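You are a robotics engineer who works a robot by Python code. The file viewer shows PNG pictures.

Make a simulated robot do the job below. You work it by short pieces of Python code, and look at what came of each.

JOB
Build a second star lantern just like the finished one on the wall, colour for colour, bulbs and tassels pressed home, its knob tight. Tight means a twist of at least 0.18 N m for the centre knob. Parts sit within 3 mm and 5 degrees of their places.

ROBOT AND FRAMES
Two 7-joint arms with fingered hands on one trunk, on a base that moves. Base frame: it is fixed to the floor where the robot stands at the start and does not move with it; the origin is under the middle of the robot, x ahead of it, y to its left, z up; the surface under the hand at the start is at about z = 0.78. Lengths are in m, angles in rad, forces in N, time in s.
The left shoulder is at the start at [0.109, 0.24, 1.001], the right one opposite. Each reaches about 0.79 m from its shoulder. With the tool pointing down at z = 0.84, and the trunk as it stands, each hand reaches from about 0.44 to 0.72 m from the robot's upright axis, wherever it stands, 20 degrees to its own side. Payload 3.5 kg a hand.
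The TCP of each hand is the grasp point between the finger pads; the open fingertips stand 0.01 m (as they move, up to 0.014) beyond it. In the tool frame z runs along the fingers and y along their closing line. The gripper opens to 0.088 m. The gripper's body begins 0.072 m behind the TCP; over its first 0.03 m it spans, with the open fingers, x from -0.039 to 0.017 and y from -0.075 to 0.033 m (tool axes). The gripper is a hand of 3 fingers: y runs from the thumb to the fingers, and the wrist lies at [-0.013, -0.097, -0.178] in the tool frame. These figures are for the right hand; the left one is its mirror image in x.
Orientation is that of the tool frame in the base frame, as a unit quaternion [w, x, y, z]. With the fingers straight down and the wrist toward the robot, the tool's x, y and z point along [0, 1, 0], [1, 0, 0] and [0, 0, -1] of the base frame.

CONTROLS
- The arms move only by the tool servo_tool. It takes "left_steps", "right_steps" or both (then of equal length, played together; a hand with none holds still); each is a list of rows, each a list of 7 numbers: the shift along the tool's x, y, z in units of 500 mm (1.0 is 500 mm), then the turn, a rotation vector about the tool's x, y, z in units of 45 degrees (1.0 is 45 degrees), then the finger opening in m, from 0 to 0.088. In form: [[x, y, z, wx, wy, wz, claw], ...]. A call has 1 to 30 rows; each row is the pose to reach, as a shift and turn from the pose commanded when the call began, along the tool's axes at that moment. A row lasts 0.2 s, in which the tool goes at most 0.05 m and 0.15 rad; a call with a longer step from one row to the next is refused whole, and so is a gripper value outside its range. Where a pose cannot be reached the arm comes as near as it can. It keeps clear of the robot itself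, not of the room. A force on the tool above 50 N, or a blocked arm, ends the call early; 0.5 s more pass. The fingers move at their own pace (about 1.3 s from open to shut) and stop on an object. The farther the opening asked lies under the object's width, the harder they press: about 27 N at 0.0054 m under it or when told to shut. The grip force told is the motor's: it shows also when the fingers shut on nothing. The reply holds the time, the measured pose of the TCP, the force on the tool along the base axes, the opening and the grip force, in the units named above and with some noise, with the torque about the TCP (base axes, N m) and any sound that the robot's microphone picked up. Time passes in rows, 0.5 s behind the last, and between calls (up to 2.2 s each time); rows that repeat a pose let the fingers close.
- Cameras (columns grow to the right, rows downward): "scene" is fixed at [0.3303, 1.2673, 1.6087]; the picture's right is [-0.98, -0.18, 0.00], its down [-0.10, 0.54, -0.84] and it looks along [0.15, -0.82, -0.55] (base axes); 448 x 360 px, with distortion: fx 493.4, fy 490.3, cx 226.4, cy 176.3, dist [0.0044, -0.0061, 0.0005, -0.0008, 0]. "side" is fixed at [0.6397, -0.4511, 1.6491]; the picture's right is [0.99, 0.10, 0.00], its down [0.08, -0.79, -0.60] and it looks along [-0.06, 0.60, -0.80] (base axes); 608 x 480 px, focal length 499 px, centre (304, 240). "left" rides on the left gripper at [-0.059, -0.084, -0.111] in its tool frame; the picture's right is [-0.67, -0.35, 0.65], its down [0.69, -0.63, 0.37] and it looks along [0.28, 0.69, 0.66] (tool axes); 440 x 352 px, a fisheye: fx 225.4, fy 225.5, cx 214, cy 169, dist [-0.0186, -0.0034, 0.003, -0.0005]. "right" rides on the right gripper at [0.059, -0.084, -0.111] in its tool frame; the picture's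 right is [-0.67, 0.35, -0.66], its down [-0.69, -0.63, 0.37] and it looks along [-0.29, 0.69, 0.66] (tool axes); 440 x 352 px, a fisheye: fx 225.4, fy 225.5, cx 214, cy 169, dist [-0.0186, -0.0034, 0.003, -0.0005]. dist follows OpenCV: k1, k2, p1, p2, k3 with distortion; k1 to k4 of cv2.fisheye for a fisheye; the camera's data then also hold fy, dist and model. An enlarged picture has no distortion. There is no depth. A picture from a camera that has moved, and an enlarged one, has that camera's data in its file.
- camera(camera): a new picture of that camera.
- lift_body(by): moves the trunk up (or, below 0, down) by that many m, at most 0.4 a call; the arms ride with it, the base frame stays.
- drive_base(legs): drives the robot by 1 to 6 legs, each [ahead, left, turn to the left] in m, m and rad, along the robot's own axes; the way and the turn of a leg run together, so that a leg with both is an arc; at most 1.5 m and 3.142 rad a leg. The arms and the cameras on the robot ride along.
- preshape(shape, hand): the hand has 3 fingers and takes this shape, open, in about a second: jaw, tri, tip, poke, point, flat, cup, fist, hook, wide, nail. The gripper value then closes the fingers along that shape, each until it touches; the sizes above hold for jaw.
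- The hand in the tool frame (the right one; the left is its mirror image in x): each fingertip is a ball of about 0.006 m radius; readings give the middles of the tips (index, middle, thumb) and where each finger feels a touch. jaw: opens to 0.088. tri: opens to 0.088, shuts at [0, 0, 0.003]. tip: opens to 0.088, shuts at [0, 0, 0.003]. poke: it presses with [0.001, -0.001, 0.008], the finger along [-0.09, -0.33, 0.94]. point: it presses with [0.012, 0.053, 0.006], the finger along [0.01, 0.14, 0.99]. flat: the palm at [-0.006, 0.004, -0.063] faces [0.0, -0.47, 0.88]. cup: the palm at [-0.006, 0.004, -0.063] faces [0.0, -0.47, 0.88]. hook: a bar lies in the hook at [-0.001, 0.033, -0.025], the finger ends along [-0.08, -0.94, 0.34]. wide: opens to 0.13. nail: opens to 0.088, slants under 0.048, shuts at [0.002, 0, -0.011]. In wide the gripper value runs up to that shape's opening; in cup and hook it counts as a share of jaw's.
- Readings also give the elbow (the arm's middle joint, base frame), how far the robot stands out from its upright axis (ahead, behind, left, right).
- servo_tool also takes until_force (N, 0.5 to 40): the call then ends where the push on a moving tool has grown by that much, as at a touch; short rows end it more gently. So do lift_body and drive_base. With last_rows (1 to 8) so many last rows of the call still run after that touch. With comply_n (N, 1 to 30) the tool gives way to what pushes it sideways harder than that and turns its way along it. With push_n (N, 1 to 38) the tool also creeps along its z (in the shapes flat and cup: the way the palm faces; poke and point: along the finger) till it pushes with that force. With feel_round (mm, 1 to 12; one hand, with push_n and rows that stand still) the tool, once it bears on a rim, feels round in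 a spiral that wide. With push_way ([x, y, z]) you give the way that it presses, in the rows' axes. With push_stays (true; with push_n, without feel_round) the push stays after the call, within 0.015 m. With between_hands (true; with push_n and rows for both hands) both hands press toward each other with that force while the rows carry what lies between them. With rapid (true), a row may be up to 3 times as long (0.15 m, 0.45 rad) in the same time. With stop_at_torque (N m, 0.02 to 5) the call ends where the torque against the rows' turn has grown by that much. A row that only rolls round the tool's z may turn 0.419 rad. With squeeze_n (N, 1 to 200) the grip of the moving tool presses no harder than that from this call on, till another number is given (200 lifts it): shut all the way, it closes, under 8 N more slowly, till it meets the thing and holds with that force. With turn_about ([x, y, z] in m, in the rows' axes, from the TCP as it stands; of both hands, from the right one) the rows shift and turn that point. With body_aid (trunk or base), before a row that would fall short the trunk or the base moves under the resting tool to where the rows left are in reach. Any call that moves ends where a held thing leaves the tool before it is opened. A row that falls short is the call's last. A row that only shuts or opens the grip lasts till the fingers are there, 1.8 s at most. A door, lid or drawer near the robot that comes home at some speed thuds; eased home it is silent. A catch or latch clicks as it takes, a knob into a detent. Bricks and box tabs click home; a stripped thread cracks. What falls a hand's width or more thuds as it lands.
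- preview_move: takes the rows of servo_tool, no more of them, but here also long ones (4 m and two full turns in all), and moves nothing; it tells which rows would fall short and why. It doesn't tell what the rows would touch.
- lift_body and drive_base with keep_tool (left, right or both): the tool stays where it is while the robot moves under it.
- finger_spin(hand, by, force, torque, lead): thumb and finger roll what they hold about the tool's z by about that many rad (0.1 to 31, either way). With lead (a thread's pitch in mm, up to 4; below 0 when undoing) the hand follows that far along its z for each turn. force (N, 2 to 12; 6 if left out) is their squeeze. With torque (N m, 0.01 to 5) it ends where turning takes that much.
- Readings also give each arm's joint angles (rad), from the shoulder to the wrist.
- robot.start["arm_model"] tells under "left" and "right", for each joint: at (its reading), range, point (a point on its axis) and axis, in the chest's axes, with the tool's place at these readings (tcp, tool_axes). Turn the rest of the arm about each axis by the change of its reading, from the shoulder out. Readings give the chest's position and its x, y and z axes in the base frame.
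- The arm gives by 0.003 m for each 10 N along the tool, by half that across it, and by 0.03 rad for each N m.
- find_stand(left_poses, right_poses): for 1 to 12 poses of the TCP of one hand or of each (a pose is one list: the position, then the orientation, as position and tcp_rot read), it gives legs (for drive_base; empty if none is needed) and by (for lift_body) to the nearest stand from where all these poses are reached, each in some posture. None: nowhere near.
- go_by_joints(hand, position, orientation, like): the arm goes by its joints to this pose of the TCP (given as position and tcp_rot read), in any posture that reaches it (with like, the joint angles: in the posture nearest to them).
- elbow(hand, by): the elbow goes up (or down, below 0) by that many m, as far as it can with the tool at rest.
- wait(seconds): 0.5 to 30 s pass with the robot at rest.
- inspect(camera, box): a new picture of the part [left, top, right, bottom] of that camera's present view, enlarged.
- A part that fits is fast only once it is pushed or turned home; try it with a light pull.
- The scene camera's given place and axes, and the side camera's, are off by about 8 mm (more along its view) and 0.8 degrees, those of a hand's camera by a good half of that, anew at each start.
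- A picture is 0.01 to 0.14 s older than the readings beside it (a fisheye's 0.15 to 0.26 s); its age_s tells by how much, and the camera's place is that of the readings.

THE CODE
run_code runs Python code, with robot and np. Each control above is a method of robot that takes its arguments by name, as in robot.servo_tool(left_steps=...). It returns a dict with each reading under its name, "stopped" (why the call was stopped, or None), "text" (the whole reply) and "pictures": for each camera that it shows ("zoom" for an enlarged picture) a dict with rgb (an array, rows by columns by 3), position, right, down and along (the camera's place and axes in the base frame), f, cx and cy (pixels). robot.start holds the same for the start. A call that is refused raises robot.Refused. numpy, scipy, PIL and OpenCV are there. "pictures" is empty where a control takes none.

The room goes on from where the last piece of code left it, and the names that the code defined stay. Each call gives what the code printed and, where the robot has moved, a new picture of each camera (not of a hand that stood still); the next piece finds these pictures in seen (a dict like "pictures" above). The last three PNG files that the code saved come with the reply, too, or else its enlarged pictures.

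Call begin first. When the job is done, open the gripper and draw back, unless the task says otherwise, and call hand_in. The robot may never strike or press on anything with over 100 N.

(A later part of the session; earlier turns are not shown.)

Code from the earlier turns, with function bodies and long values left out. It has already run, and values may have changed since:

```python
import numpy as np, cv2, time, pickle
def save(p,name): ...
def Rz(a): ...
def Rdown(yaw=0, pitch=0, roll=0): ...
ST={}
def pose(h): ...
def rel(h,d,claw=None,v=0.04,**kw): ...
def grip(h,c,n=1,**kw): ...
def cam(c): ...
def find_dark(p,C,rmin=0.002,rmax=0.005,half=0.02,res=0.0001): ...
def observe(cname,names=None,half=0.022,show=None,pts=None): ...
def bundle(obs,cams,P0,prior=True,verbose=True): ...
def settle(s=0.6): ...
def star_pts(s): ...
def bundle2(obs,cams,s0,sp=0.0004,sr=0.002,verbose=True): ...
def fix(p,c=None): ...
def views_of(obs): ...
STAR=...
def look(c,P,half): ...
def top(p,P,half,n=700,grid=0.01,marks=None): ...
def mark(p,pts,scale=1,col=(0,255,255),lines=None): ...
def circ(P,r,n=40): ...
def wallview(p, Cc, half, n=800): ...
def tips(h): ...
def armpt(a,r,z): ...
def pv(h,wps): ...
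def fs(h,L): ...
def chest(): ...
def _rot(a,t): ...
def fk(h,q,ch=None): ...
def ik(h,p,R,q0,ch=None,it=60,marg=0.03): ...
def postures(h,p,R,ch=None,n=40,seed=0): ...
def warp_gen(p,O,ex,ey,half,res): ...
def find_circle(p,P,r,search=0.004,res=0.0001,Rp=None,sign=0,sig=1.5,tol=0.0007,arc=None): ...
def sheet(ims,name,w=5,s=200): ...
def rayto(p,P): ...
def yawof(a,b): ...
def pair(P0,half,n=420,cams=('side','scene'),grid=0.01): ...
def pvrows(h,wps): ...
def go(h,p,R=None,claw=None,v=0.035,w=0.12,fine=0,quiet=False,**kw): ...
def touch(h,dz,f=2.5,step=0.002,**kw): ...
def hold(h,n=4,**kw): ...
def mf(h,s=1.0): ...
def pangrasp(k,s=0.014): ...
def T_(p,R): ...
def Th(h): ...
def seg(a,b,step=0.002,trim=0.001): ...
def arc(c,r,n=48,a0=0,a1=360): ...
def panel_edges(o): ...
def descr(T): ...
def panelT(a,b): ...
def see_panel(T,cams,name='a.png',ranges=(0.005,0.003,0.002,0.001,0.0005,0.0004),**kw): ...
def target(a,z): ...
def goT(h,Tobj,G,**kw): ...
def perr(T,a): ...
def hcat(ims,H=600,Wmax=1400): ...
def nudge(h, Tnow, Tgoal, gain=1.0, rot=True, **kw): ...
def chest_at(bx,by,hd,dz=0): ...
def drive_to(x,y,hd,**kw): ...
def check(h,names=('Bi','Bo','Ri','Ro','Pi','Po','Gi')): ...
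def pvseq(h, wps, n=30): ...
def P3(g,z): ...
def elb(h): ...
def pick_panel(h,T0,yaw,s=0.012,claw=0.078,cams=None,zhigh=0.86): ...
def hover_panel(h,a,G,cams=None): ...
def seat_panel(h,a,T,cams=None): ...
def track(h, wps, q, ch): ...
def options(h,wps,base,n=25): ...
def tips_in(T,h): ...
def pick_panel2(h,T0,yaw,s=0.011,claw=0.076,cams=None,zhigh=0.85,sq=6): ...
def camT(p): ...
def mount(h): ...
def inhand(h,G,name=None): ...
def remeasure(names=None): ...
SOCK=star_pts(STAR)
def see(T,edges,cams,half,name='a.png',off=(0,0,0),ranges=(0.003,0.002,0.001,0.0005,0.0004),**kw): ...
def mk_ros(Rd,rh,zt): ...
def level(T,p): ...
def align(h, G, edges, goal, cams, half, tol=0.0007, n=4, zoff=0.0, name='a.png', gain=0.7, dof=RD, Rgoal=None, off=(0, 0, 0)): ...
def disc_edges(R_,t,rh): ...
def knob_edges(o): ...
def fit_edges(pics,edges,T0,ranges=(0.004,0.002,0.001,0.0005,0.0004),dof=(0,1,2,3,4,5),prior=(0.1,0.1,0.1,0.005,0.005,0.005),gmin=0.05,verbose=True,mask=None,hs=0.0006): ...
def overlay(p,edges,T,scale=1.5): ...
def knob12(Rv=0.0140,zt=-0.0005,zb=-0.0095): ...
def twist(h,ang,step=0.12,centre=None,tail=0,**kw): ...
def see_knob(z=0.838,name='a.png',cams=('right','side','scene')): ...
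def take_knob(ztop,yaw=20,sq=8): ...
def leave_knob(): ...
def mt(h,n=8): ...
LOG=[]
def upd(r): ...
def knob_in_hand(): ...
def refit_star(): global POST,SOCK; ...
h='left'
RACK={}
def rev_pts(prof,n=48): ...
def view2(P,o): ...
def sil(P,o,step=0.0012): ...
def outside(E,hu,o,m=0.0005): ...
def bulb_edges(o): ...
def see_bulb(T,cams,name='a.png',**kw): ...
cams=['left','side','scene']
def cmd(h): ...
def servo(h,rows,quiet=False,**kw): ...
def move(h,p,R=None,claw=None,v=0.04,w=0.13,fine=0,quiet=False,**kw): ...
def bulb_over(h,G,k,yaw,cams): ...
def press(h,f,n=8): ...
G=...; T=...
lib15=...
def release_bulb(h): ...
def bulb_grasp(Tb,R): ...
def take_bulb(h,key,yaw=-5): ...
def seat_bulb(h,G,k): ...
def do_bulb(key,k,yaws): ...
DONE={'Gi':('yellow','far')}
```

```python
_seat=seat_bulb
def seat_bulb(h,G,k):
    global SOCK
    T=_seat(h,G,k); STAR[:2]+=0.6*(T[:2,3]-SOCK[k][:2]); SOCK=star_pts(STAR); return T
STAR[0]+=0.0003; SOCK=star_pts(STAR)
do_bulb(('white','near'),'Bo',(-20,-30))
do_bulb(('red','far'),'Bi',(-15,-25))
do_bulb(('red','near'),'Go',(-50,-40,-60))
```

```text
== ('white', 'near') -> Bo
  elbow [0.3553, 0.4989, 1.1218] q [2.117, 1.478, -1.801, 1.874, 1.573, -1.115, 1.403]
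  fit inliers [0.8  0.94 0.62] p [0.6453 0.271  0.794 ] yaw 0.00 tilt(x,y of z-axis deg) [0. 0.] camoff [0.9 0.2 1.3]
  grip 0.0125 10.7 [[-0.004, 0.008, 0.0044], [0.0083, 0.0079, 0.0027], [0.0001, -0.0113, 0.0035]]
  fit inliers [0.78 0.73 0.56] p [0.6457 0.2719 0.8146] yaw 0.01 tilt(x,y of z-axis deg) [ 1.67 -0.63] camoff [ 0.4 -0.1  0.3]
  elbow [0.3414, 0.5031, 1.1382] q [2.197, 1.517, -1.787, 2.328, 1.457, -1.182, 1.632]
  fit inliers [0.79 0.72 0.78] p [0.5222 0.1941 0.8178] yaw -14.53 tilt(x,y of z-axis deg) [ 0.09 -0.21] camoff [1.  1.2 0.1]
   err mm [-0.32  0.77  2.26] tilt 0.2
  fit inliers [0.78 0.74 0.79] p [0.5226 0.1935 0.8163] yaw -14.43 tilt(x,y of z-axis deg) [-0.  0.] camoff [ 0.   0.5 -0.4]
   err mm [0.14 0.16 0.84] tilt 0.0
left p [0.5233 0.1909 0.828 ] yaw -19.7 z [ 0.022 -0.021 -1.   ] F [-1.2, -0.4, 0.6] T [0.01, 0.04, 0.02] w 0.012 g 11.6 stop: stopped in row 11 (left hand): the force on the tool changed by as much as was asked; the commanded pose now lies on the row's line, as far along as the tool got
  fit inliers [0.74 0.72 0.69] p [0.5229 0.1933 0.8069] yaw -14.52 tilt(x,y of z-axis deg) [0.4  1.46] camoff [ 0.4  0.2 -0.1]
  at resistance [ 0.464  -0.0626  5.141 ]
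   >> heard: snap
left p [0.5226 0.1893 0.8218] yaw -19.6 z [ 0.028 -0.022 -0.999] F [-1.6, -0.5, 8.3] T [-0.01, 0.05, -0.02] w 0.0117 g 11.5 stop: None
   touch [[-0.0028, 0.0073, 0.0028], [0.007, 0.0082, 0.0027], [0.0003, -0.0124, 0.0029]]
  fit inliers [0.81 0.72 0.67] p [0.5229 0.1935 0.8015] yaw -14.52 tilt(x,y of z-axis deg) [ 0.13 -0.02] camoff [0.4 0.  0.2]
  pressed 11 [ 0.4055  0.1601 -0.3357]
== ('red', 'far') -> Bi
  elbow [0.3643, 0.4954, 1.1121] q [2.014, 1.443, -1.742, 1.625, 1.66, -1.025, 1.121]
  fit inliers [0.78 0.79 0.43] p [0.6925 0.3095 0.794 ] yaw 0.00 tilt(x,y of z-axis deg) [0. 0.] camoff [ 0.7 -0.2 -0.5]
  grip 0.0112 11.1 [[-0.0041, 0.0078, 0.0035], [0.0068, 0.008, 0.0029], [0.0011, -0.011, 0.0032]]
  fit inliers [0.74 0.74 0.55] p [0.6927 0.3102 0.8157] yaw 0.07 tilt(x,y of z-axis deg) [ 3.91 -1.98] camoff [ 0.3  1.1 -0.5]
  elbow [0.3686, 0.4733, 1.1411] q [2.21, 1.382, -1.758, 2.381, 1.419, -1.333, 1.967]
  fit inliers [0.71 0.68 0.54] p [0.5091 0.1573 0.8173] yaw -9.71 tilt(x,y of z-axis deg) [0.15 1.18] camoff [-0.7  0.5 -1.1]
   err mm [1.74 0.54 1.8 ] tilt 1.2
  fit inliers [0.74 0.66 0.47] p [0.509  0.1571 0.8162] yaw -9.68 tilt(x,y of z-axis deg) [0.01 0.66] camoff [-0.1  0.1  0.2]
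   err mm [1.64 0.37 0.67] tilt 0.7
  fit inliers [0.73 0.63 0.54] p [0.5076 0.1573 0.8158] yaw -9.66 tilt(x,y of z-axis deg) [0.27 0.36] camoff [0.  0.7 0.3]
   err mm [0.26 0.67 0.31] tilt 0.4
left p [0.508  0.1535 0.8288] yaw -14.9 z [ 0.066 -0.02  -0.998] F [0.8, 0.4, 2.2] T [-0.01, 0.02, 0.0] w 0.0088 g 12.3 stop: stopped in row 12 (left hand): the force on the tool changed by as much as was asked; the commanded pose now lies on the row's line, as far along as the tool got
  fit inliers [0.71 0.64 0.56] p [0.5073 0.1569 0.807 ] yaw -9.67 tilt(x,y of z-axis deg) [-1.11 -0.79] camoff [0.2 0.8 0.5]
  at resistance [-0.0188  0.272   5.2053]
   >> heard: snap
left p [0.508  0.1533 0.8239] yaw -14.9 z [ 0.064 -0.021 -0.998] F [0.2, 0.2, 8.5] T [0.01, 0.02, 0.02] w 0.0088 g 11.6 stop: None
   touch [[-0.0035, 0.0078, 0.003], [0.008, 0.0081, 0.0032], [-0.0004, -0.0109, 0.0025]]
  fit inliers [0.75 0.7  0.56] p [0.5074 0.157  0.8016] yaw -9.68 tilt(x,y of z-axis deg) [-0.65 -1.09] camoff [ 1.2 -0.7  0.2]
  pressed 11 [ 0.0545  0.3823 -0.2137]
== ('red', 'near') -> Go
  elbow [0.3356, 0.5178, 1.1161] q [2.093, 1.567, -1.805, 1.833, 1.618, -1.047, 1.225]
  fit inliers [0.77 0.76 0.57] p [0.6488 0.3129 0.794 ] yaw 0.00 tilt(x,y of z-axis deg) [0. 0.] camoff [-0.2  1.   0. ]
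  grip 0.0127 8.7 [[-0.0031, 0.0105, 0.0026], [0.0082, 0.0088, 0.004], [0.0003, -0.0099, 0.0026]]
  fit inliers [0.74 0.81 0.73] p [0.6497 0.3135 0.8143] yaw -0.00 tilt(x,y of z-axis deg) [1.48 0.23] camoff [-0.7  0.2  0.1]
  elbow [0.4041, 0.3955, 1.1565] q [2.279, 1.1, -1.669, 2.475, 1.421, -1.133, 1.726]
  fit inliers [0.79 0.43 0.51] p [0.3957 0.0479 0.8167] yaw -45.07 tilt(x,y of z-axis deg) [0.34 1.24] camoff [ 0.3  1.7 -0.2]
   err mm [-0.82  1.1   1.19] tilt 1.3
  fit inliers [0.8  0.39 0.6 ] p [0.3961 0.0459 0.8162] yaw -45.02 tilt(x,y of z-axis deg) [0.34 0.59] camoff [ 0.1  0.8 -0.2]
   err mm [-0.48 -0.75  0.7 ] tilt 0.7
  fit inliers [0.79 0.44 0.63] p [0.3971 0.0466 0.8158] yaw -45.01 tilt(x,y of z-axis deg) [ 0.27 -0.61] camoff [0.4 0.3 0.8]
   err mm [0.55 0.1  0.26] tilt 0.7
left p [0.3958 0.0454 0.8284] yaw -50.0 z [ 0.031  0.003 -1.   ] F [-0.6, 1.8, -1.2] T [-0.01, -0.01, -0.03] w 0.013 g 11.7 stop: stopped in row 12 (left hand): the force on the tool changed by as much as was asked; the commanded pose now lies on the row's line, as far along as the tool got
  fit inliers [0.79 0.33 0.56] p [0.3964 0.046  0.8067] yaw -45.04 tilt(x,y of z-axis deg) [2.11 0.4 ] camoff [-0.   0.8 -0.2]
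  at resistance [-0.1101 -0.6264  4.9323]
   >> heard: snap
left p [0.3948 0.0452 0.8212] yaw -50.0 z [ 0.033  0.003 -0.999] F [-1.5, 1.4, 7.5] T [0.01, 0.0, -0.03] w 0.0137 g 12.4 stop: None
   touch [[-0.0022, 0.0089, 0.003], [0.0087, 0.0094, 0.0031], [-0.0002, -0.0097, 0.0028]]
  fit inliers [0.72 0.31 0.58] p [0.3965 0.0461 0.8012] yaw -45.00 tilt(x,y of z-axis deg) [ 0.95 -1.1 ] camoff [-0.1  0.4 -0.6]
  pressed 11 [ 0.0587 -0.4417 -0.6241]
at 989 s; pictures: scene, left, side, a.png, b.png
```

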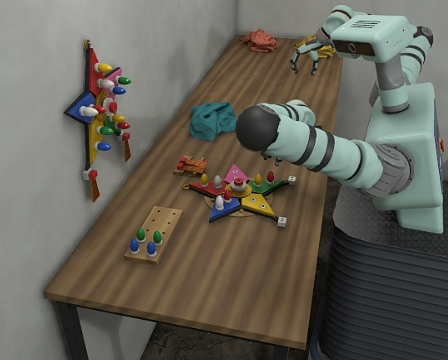

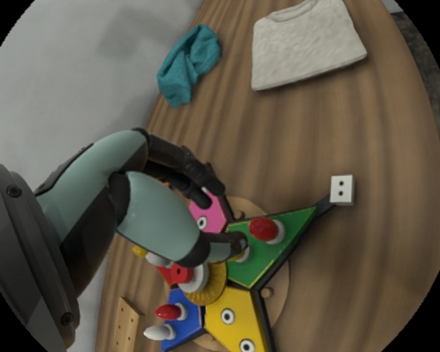

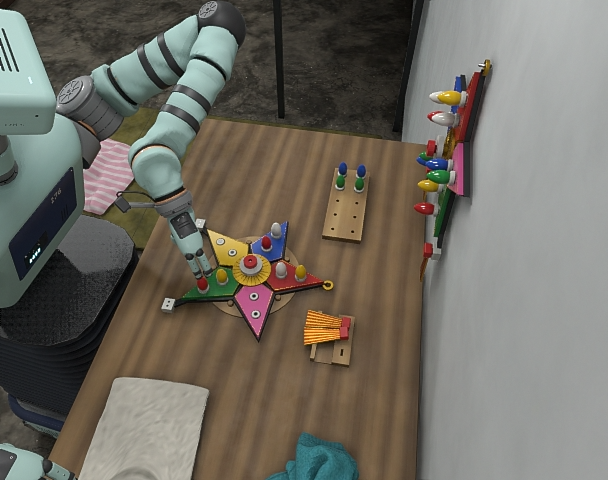

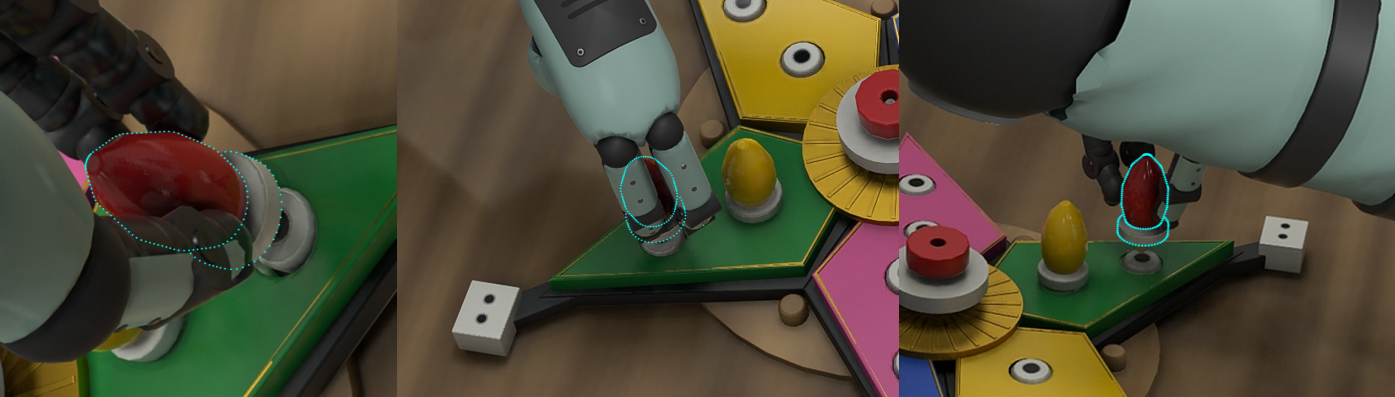

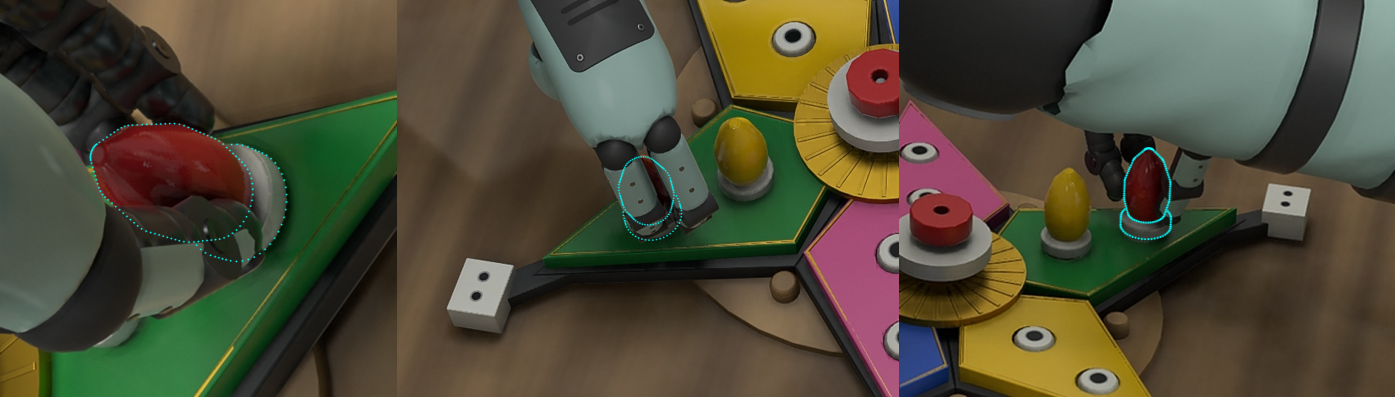

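```python
import inspect as _i
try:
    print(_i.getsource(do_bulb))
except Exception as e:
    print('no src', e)
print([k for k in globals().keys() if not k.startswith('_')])
print(RACK, DONE)
print(SOCK)
r=robot.camera(camera='side'); r=robot.camera(camera='scene')
```

```text
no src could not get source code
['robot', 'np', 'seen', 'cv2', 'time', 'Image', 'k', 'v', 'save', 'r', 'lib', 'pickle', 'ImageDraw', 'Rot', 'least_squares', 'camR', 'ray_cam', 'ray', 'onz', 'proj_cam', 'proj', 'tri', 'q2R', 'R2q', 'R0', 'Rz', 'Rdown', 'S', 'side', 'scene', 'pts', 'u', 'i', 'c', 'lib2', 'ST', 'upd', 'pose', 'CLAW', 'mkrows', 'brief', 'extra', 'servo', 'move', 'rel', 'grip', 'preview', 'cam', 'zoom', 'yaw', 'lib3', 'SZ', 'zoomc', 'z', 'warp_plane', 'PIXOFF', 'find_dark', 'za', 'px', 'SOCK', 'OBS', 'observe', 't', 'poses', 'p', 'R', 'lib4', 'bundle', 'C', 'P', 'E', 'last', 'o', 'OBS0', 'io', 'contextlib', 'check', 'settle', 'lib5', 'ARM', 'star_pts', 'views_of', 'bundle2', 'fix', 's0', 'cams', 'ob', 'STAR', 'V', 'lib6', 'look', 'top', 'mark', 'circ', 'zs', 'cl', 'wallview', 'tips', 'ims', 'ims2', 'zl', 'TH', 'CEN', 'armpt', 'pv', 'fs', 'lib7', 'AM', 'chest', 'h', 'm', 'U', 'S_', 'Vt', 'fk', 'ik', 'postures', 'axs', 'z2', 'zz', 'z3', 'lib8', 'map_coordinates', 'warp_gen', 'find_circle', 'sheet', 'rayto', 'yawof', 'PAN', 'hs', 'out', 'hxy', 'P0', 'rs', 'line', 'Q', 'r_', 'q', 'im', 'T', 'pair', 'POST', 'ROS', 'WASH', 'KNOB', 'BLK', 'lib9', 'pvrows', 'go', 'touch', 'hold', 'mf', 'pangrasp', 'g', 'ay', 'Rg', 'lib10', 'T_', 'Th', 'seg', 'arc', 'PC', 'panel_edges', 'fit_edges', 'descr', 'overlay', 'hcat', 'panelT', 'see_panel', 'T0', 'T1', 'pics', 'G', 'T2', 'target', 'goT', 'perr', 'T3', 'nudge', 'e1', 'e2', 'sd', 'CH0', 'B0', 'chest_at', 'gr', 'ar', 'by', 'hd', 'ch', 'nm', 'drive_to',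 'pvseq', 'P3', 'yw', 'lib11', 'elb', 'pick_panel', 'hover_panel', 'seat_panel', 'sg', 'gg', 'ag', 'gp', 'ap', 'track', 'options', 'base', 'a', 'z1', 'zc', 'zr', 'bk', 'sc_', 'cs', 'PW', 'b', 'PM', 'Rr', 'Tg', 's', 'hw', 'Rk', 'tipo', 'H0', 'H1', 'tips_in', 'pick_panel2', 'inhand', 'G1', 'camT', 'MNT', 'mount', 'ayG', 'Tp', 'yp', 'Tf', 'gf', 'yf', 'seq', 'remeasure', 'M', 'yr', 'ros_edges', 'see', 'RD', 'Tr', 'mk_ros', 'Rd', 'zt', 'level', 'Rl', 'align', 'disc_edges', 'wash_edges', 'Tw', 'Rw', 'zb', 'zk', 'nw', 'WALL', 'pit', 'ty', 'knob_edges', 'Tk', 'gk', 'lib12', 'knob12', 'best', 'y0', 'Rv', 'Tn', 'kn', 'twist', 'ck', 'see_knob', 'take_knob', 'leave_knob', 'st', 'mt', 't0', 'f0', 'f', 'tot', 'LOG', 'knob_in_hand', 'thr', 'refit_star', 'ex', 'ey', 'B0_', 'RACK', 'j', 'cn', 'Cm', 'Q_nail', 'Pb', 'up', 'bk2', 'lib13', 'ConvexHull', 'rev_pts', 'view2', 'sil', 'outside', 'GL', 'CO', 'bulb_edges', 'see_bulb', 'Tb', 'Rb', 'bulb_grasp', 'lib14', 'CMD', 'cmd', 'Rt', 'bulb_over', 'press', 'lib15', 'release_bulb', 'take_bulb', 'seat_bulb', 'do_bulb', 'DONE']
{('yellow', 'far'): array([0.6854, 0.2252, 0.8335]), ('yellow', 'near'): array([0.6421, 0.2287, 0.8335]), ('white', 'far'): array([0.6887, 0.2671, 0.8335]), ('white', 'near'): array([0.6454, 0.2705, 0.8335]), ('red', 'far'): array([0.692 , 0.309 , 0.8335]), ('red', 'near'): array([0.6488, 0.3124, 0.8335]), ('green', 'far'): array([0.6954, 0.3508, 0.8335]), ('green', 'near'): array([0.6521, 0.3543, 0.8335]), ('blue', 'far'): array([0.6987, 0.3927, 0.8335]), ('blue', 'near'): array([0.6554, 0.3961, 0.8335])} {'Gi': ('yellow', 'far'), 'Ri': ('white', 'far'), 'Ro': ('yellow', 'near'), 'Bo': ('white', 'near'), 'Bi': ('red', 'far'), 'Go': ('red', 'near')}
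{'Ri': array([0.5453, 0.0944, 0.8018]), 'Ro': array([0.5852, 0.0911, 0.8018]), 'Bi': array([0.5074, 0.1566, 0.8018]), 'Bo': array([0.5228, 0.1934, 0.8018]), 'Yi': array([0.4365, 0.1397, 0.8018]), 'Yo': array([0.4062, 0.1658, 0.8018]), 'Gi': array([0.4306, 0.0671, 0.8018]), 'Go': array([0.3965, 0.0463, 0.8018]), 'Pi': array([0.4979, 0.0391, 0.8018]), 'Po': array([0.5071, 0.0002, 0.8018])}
at 989 s; pictures: none, as the robot has not moved
```

```python
print(cams)
a=cam('side'); b=cam('scene')
save(a['rgb'],'a.png'); save(b['rgb'],'b.png')
```

```text
['left', 'side', 'scene']
at 989 s; pictures: a.png, b.png
```

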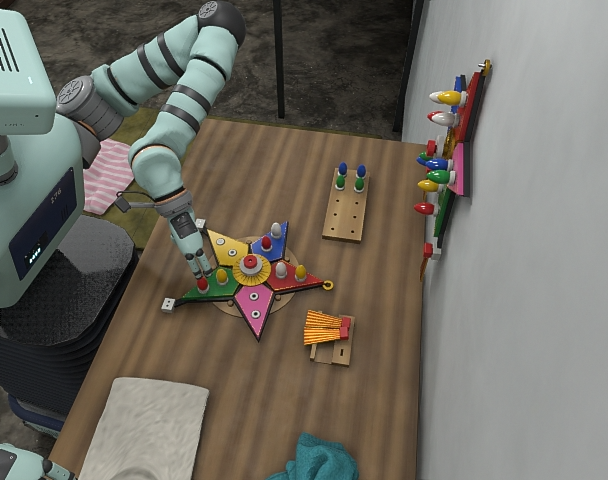

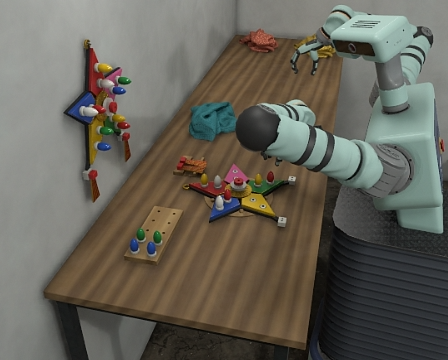

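```python
do_bulb(('green','far'),'Yi',(10,15,5,-95))
```

```text
== ('green', 'far') -> Yi
  elbow [0.3513, 0.5089, 1.1103] q [2.026, 1.506, -1.775, 1.571, 1.742, -0.988, 0.955]
  fit inliers [0.79 0.76 0.48] p [0.6959 0.3513 0.794 ] yaw 0.00 tilt(x,y of z-axis deg) [0. 0.] camoff [-0.4  1.3  0.3]
  grip 0.0151 7.5 [[-0.0041, 0.0078, 0.0038], [0.0086, 0.0084, 0.0025], [0.0006, -0.0117, 0.002]]
  fit inliers [0.76 0.74 0.58] p [0.6967 0.3514 0.8146] yaw 0.00 tilt(x,y of z-axis deg) [ 0.78 -0.1 ] camoff [ 0.5 -0.2  0.2]
  elbow [0.3835, 0.3827, 1.1977] q [2.482, 1.075, -1.885, 2.475, 1.829, -1.698, 2.768]
  fit inliers [0.72 0.72 0.52] p [0.436  0.1395 0.8158] yaw 14.44 tilt(x,y of z-axis deg) [-0.53  1.26] camoff [-0.5  1.  -0.6]
   err mm [-0.4  -0.4   0.35] tilt 1.4
left p [0.4374 0.1366 0.8303] yaw 9.7 z [ 0.01  -0.001 -1.   ] F [0.6, 0.3, 1.4] T [0.02, 0.0, 0.04] w 0.0141 g 11.9 stop: stopped in row 13 (left hand): the force on the tool changed by as much as was asked; the commanded pose now lies on the row's line, as far along as the tool got
  fit inliers [0.8  0.53 0.61] p [0.4369 0.1398 0.807 ] yaw 14.43 tilt(x,y of z-axis deg) [-0.78  0.18] camoff [ 0.5 -0.1  0.2]
  at resistance [0.3419 0.0282 5.2408]
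   >> heard: snap
left p [0.4366 0.137  0.8234] yaw 9.7 z [ 0.013 -0.003 -1.   ] F [0.5, -0.4, 6.6] T [0.03, -0.01, -0.01] w 0.015 g 11.8 stop: None
   touch [[-0.0028, 0.0079, 0.0032], [0.0066, 0.0092, 0.0027], [0.001, -0.0099, 0.0022]]
  fit inliers [0.8  0.67 0.65] p [0.4369 0.14   0.8015] yaw 14.42 tilt(x,y of z-axis deg) [-0.29 -0.47] camoff [-0.2  0.  -0. ]
  pressed 11 [ 0.3945  0.2706 -0.2676]
at 1019 s; pictures: scene, left, side, a.png, b.png
```

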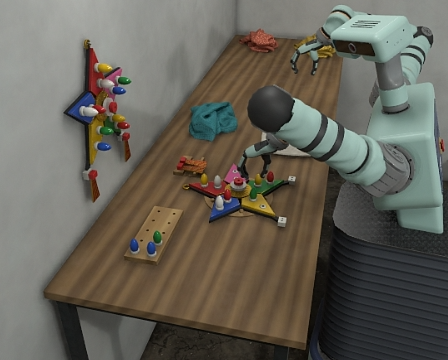

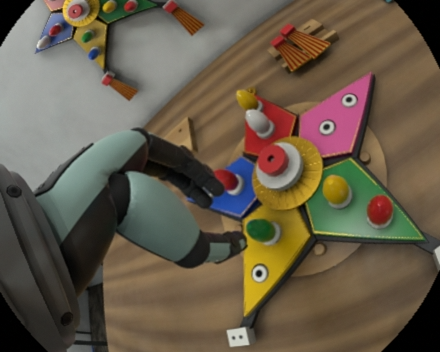

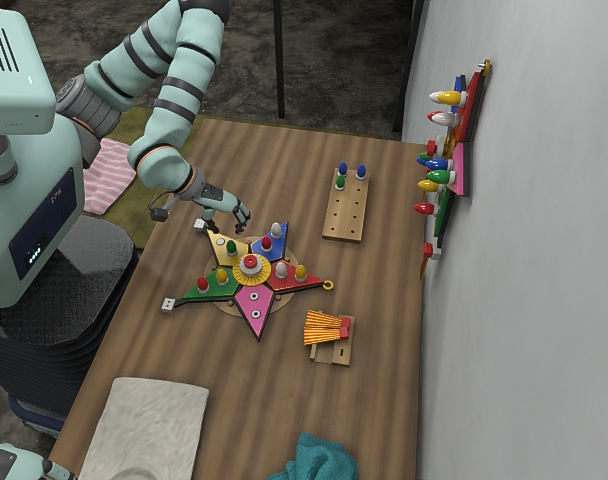

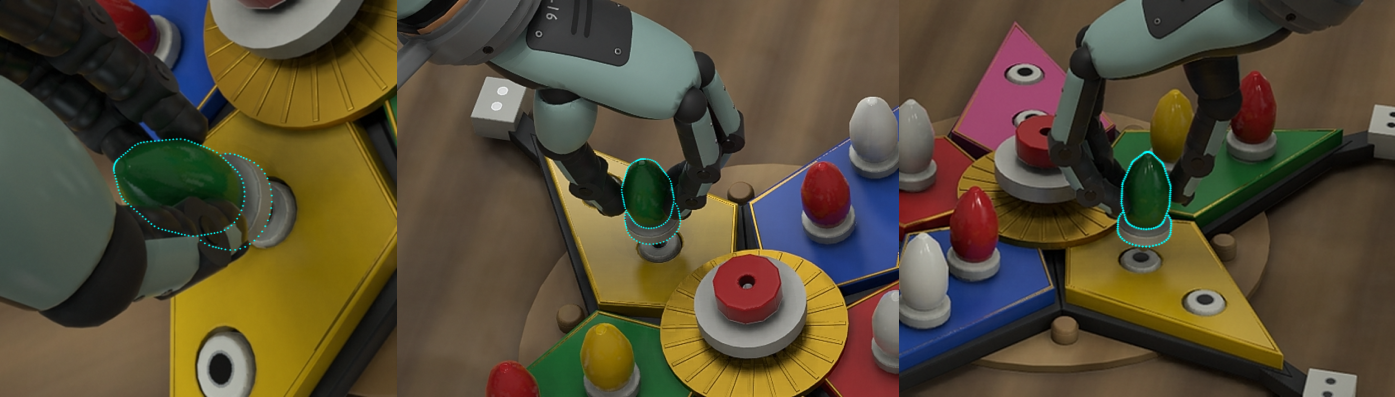

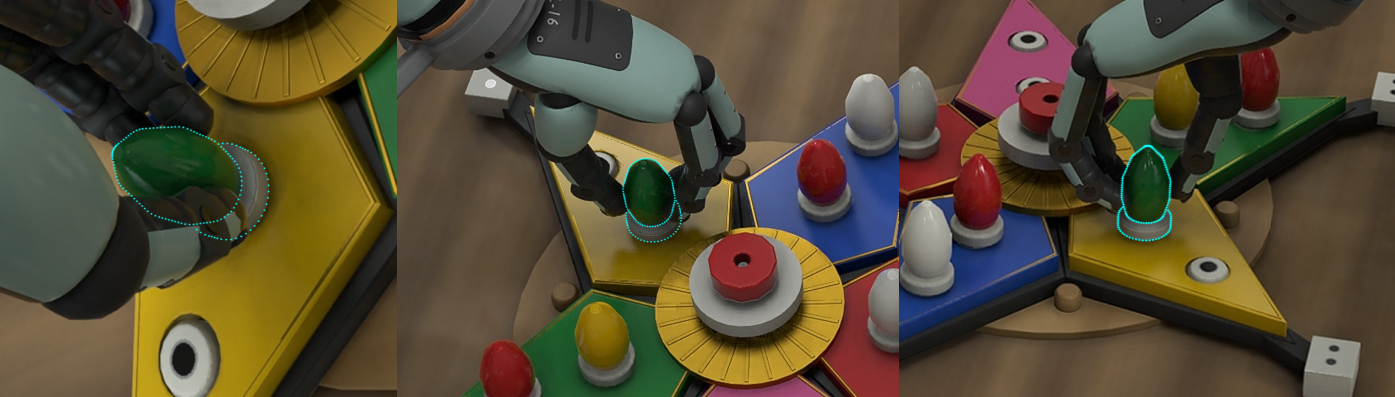

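```python
do_bulb(('green','near'),'Po',(10,0,-10))
```

```text
== ('green', 'near') -> Po
  !! off target 0.004612618360121789 0.31629736429817884
  elbow [0.3182, 0.5327, 1.1139] q [2.115, 1.646, -1.862, 1.787, 1.663, -0.991, 1.07]
  fit inliers [0.78 0.77 0.56] p [0.6521 0.3546 0.794 ] yaw 0.00 tilt(x,y of z-axis deg) [0. 0.] camoff [ 0.3 -0.7  0.1]
  grip 0.0167 8.4 [[-0.0024, 0.0086, 0.0022], [0.0081, 0.0091, 0.0033], [-0.0004, -0.0096, 0.0018]]
  fit inliers [0.76 0.7  0.7 ] p [0.653  0.3551 0.8143] yaw -0.00 tilt(x,y of z-axis deg) [1.35 0.33] camoff [0.7 0.1 1.3]
  elbow [0.4034, 0.2522, 1.1904] q [2.449, 0.63, -1.845, 1.861, 1.92, -1.62, 2.56]
  fit inliers [0.77 0.69 0.5 ] p [0.5065 0.0008 0.8174] yaw 14.76 tilt(x,y of z-axis deg) [-0.25 -0.41] camoff [ 0.3 -0.2 -0.1]
   err mm [-0.82  0.56  1.86] tilt 0.5
  fit inliers [0.79 0.73 0.56] p [0.5073 0.0003 0.8164] yaw 14.60 tilt(x,y of z-axis deg) [0.15 0.21] camoff [ 0.7 -0.3  0.5]
   err mm [-0.09 -0.08  0.87] tilt 0.3
left p [ 0.5088 -0.0009  0.8314] yaw 9.8 z [ 0.019  0.007 -1.   ] F [1.2, -0.7, 1.2] T [0.01, -0.01, -0.02] w 0.0143 g 12.2 stop: stopped in row 11 (left hand): the force on the tool changed by as much as was asked; the commanded pose now lies on the row's line, as far along as the tool got
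  fit inliers [0.8  0.6  0.69] p [0.5079 0.0009 0.8072] yaw 14.61 tilt(x,y of z-axis deg) [-1.43  2.73] camoff [-0.1  1.8  0.6]
  at resistance [0.5823 0.5724 5.4067]
   >> heard: snap
left p [ 0.5072 -0.0011  0.8233] yaw 9.8 z [ 0.024  0.006 -1.   ] F [1.1, -1.5, 9.2] T [0.03, -0.04, -0.02] w 0.0159 g 11.6 stop: None
   touch [[-0.0032, 0.0091, 0.003], [0.0067, 0.0091, 0.0027], [0.0002, -0.0105, 0.0022]]
  fit inliers [0.84 0.68 0.67] p [0.5079 0.0008 0.8017] yaw 14.59 tilt(x,y of z-axis deg) [-1.28  1.64] camoff [ 1.1  0.1 -0.4]
  pressed 11 [ 0.5537  0.4278 -0.1459]
at 1049 s; pictures: scene, left, side, a.png, b.png
```

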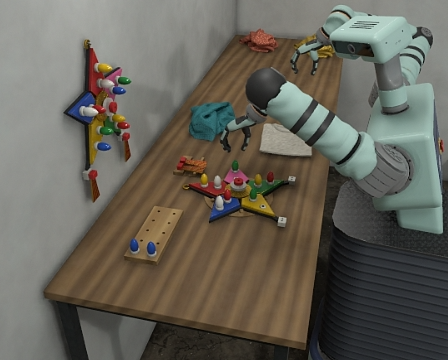

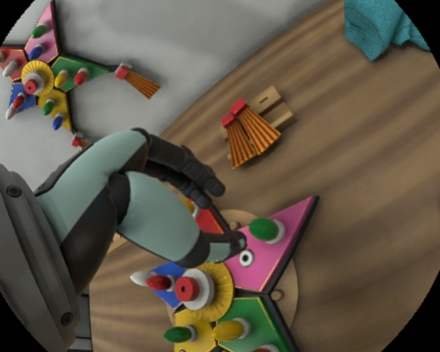

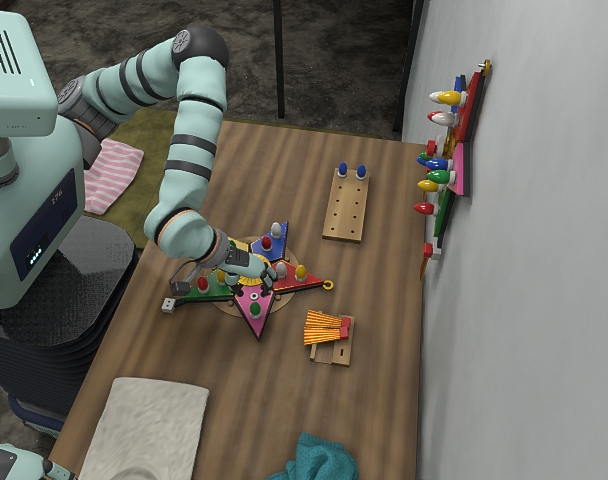

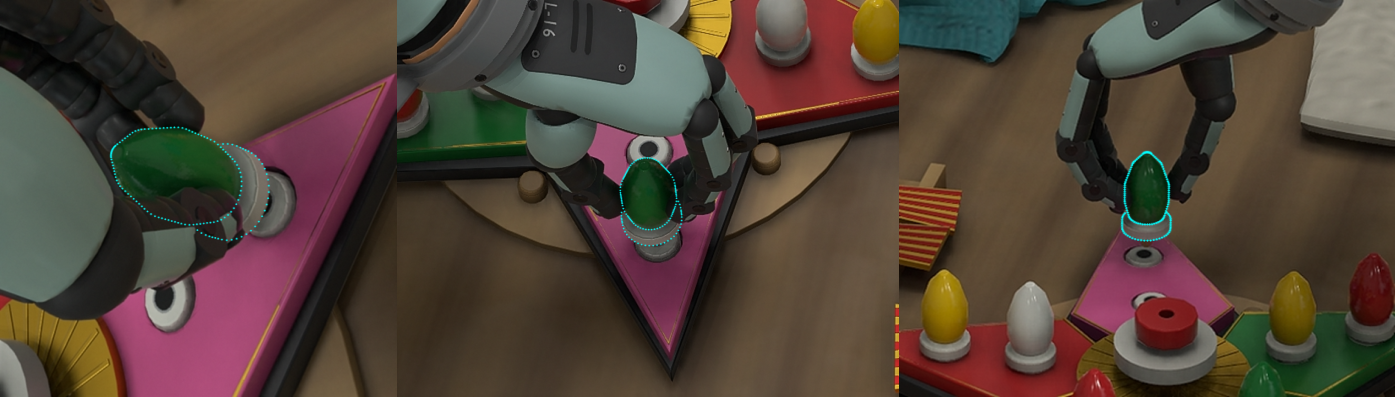

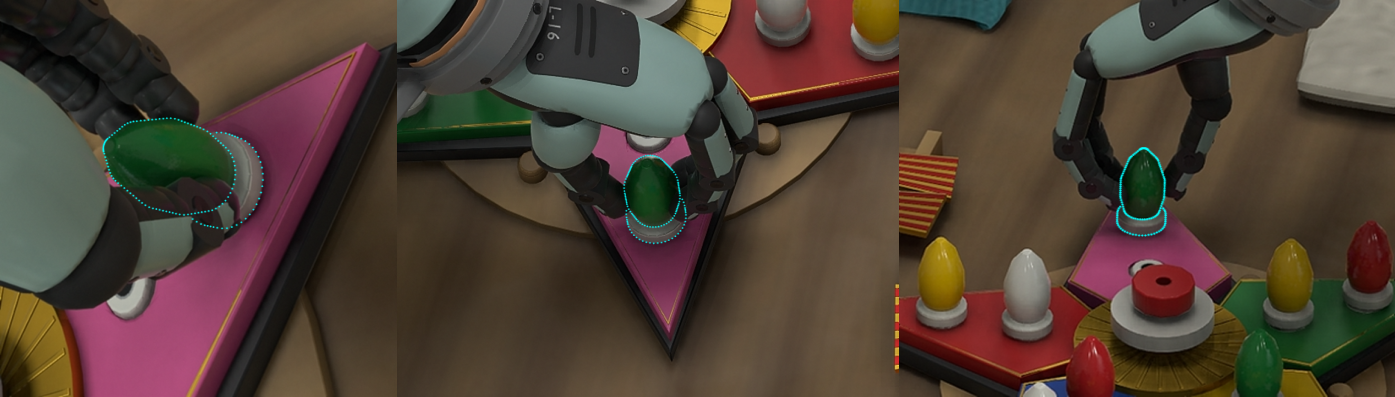

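```python
do_bulb(('blue','far'),'Yo',(10,15,5,-95))
```

```text
== ('blue', 'far') -> Yo
10 (21 rows) left hand would fall short: row 18, 19, 20, 21 (row 18: joint 1, 3, 4 at its end (1 is at the shoulder); short by 0.016 m and 0.017 rad; the last pose is in reach with the trunk moved by 0.05 m; with body_aid the robot looks for a place from which the rows are in reach)
15 (21 rows) left hand would fall short: row 18, 19, 20, 21 (row 18: joint 1, 3, 4 at its end (1 is at the shoulder); short by 0.008 m and 0.0 rad; the last pose is in reach with the trunk moved by 0.05 m; with body_aid the robot looks for a place from which the rows are in reach)
5 (21 rows) left hand would fall short: row 18, 19, 20, 21 (row 18: joint 1, 3, 4 at its end (1 is at the shoulder); short by 0.019 m and 0.0 rad; the last pose is in reach with the trunk moved by 0.05 m; with body_aid the robot looks for a place from which the rows are in reach)
  elbow [0.3363, 0.521, 1.1071] q [2.035, 1.583, -1.801, 1.531, 1.812, -0.953, 0.81]
  fit inliers [0.85 0.82 0.52] p [0.6991 0.3931 0.794 ] yaw 0.00 tilt(x,y of z-axis deg) [0. 0.] camoff [0.4 0.9 0. ]
  grip 0.0092 11.7 [[-0.003, 0.007, 0.0035], [0.0079, 0.008, 0.003], [-0.0003, -0.0105, 0.0025]]
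  fit inliers [0.46 0.79 0.58] p [0.6978 0.3961 0.8126] yaw -0.04 tilt(x,y of z-axis deg) [1.31 3.23] camoff [ 0.7 -0.5 -0.1]
  elbow [0.3148, 0.5322, 1.117] q [2.108, 1.656, -1.66, 2.421, 2.271, -0.845, -0.257]
  fit inliers [0.6  0.74 0.46] p [0.4073 0.1643 0.819 ] yaw -90.67 tilt(x,y of z-axis deg) [-0.12  1.68] camoff [ 0.8  0.8 -0.6]
   err mm [ 0.57 -2.12  3.5 ] tilt 1.7
  fit inliers [0.6  0.69 0.46] p [0.407  0.1659 0.8166] yaw -90.41 tilt(x,y of z-axis deg) [-0.36  0.57] camoff [ 0.2  0.3 -0.2]
   err mm [ 0.33 -0.33  1.11] tilt 0.7
left p [0.4008 0.1662 0.8311] yaw -95.0 z [ 0.062 -0.005 -0.998] F [0.0, 0.2, 1.9] T [-0.04, -0.02, -0.01] w 0.0092 g 12.1 stop: stopped in row 13 (left hand): the force on the tool changed by as much as was asked; the commanded pose now lies on the row's line, as far along as the tool got
  fit inliers [0.59 0.64 0.52] p [0.4067 0.1659 0.8074] yaw -90.41 tilt(x,y of z-axis deg) [ 0.27 -1.3 ] camoff [-0.2  1.7 -1. ]
  at resistance [-0.0841 -0.3202  5.6085]
   >> heard: snap
left p [0.4021 0.1668 0.8244] yaw -95.4 z [ 0.062 -0.005 -0.998] F [-0.2, 0.3, 6.7] T [0.0, -0.02, -0.02] w 0.0101 g 11.5 stop: None
   touch [[-0.0031, 0.0056, 0.0037], [0.0083, 0.0104, 0.003], [0.0009, -0.0104, 0.0028]]
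  fit inliers [0.6  0.74 0.43] p [0.4067 0.1661 0.8017] yaw -90.75 tilt(x,y of z-axis deg) [-0.63  0.36] camoff [ 1.2  0.4 -0.3]
  pressed 11 [-0.0578 -0.1238 -0.116 ]
at 1081 s; pictures: scene, left, side, a.png, b.png
```

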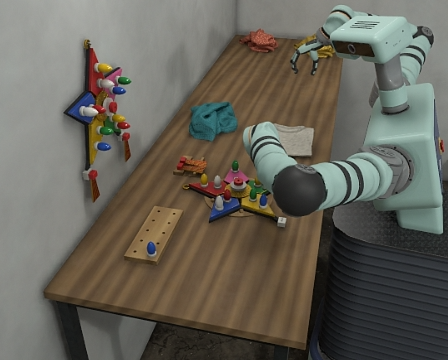

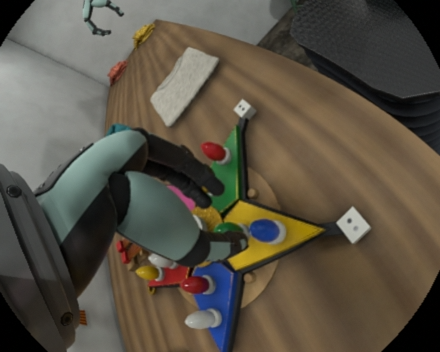

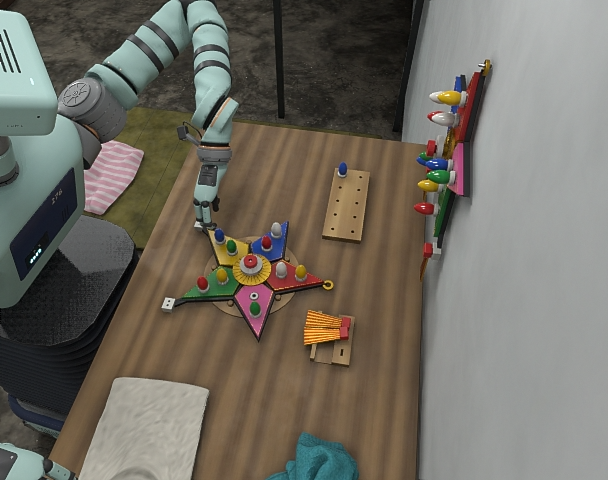

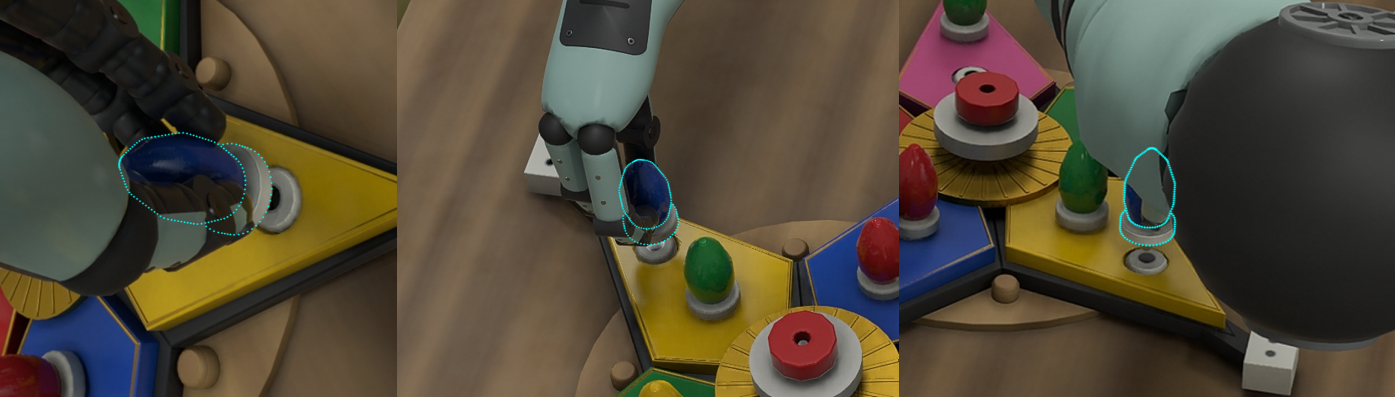

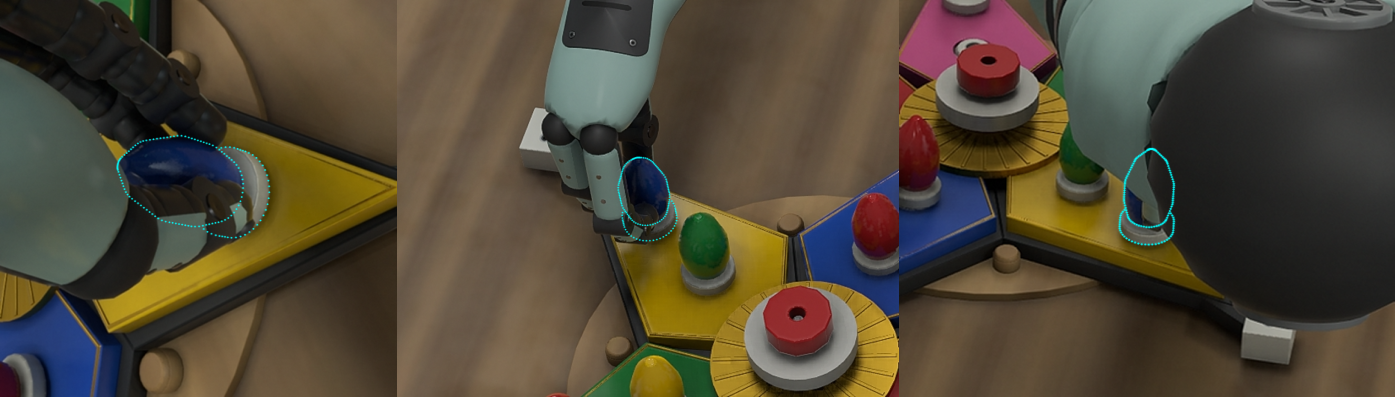

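```python
do_bulb(('blue','near'),'Pi',(10,0,-10))
```

```text
== ('blue', 'near') -> Pi
  elbow [0.3045, 0.5475, 1.1046] q [1.981, 1.71, -1.73, 1.726, 1.74, -0.986, 0.902]
  fit inliers [0.82 0.73 0.57] p [0.6553 0.3966 0.794 ] yaw 0.00 tilt(x,y of z-axis deg) [0. 0.] camoff [-0.3  0.6  0.1]
  grip 0.0163 8.1 [[-0.0027, 0.0084, 0.0034], [0.0067, 0.007, 0.0029], [0.001, -0.0121, 0.0015]]
  fit inliers [0.79 0.59 0.6 ] p [0.6545 0.3964 0.8148] yaw -0.00 tilt(x,y of z-axis deg) [-0.67 -0.4 ] camoff [0.6 1.2 0.3]
  elbow [0.4139, 0.3024, 1.1807] q [2.414, 0.798, -1.81, 2.03, 1.89, -1.644, 2.59]
  fit inliers [0.8  0.76 0.63] p [0.4975 0.0402 0.8179] yaw 14.75 tilt(x,y of z-axis deg) [0.39 1.51] camoff [ 0.4 -0.4 -0.1]
   err mm [-0.94  0.47  2.43] tilt 1.6
  fit inliers [0.8  0.72 0.6 ] p [0.4988 0.0397 0.8163] yaw 14.85 tilt(x,y of z-axis deg) [-0.32 -0.32] camoff [ 0.9 -0.5  0.3]
   err mm [0.5  0.3  0.75] tilt 0.5
left p [0.5009 0.0384 0.8299] yaw 10.0 z [-0.008  0.006 -1.   ] F [-0.9, 0.0, -0.7] T [0.0, 0.05, 0.0] w 0.0142 g 11.5 stop: stopped in row 11 (left hand): the force on the tool changed by as much as was asked; the commanded pose now lies on the row's line, as far along as the tool got
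  fit inliers [0.77 0.7  0.65] p [0.4988 0.0401 0.8072] yaw 14.76 tilt(x,y of z-axis deg) [ 1.18 -0.42] camoff [ 0.5 -0.5 -0.4]
  at resistance [0.442  0.6332 5.4273]
   >> heard: snap
left p [0.4999 0.0401 0.8227] yaw 10.0 z [-0.004  0.008 -1.   ] F [-0.9, 0.6, 9.8] T [-0.02, 0.01, -0.01] w 0.0156 g 12.5 stop: None
   touch [[-0.0039, 0.0066, 0.003], [0.0064, 0.0076, 0.0035], [0.0011, -0.0126, 0.0019]]
  fit inliers [0.8  0.83 0.62] p [0.4988 0.0402 0.8016] yaw 14.76 tilt(x,y of z-axis deg) [-0.06 -0.22] camoff [0.5 0.3 0.2]
  pressed 11 [ 0.3664  0.7731 -0.2458]
at 1112 s; pictures: scene, left, side, a.png, b.png
```

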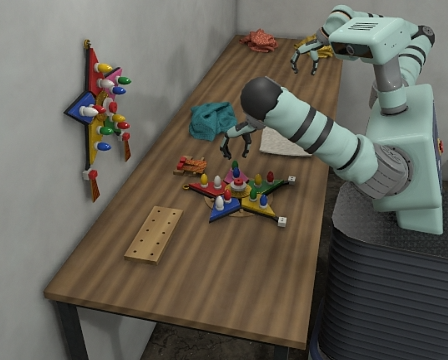

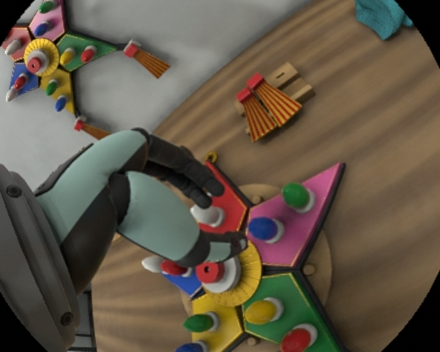

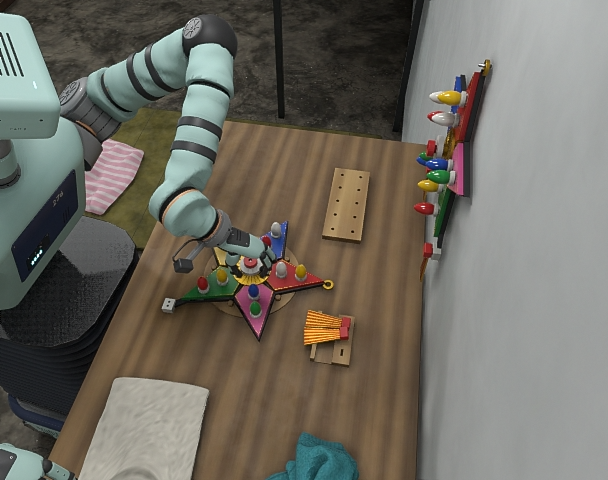

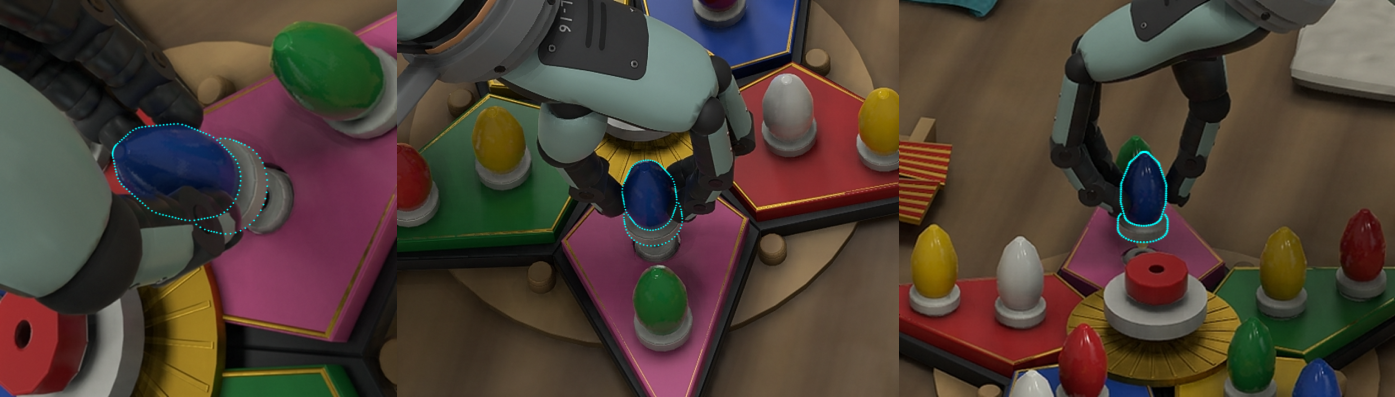

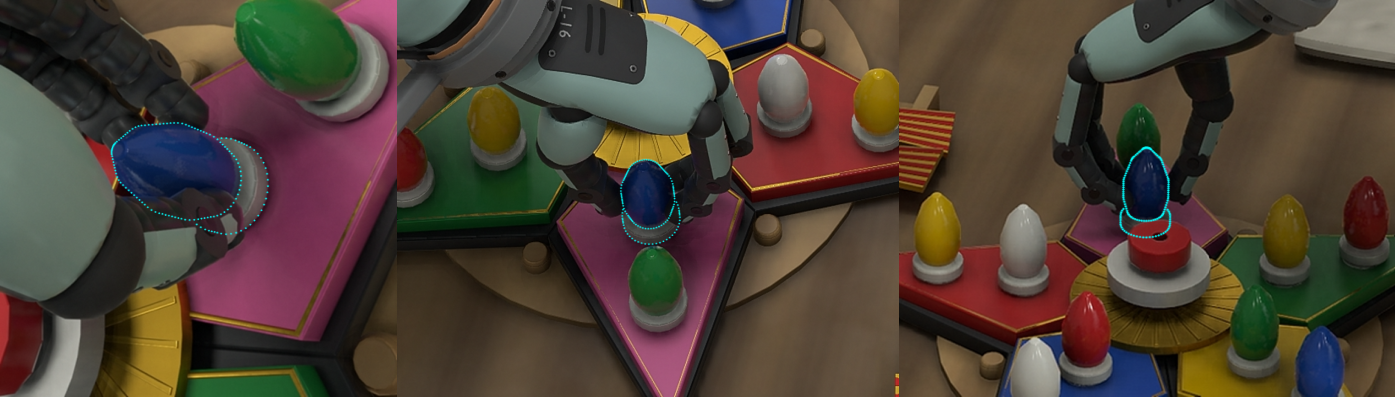

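```python
settle()
Pt=np.array([0.66,-0.015,0.80])
zs=look('side',Pt,0.06); zc=look('scene',Pt,0.06); zl=look('left',Pt,0.06)
save(hcat([zs['rgb'],zc['rgb']],H=700),'a.png')
save(zl['rgb'],'b.png')
print(zs['rgb'].shape, zl['rgb'].shape)
zb1=look('side',np.array([0.3337,0.0095,0.7984]),0.035); zb2=look('side',np.array([0.3502,0.2146,0.7984]),0.035)
zb3=look('scene',np.array([0.3337,0.0095,0.7984]),0.035); zb4=look('scene',np.array([0.3502,0.2146,0.7984]),0.035)
save(hcat([zb1['rgb'],zb3['rgb'],zb2['rgb'],zb4['rgb']],H=350),'c.png')
```

```text
(480, 608, 3) (440, 440, 3)
at 1112 s; pictures: scene, side, a.png, b.png, c.png
```

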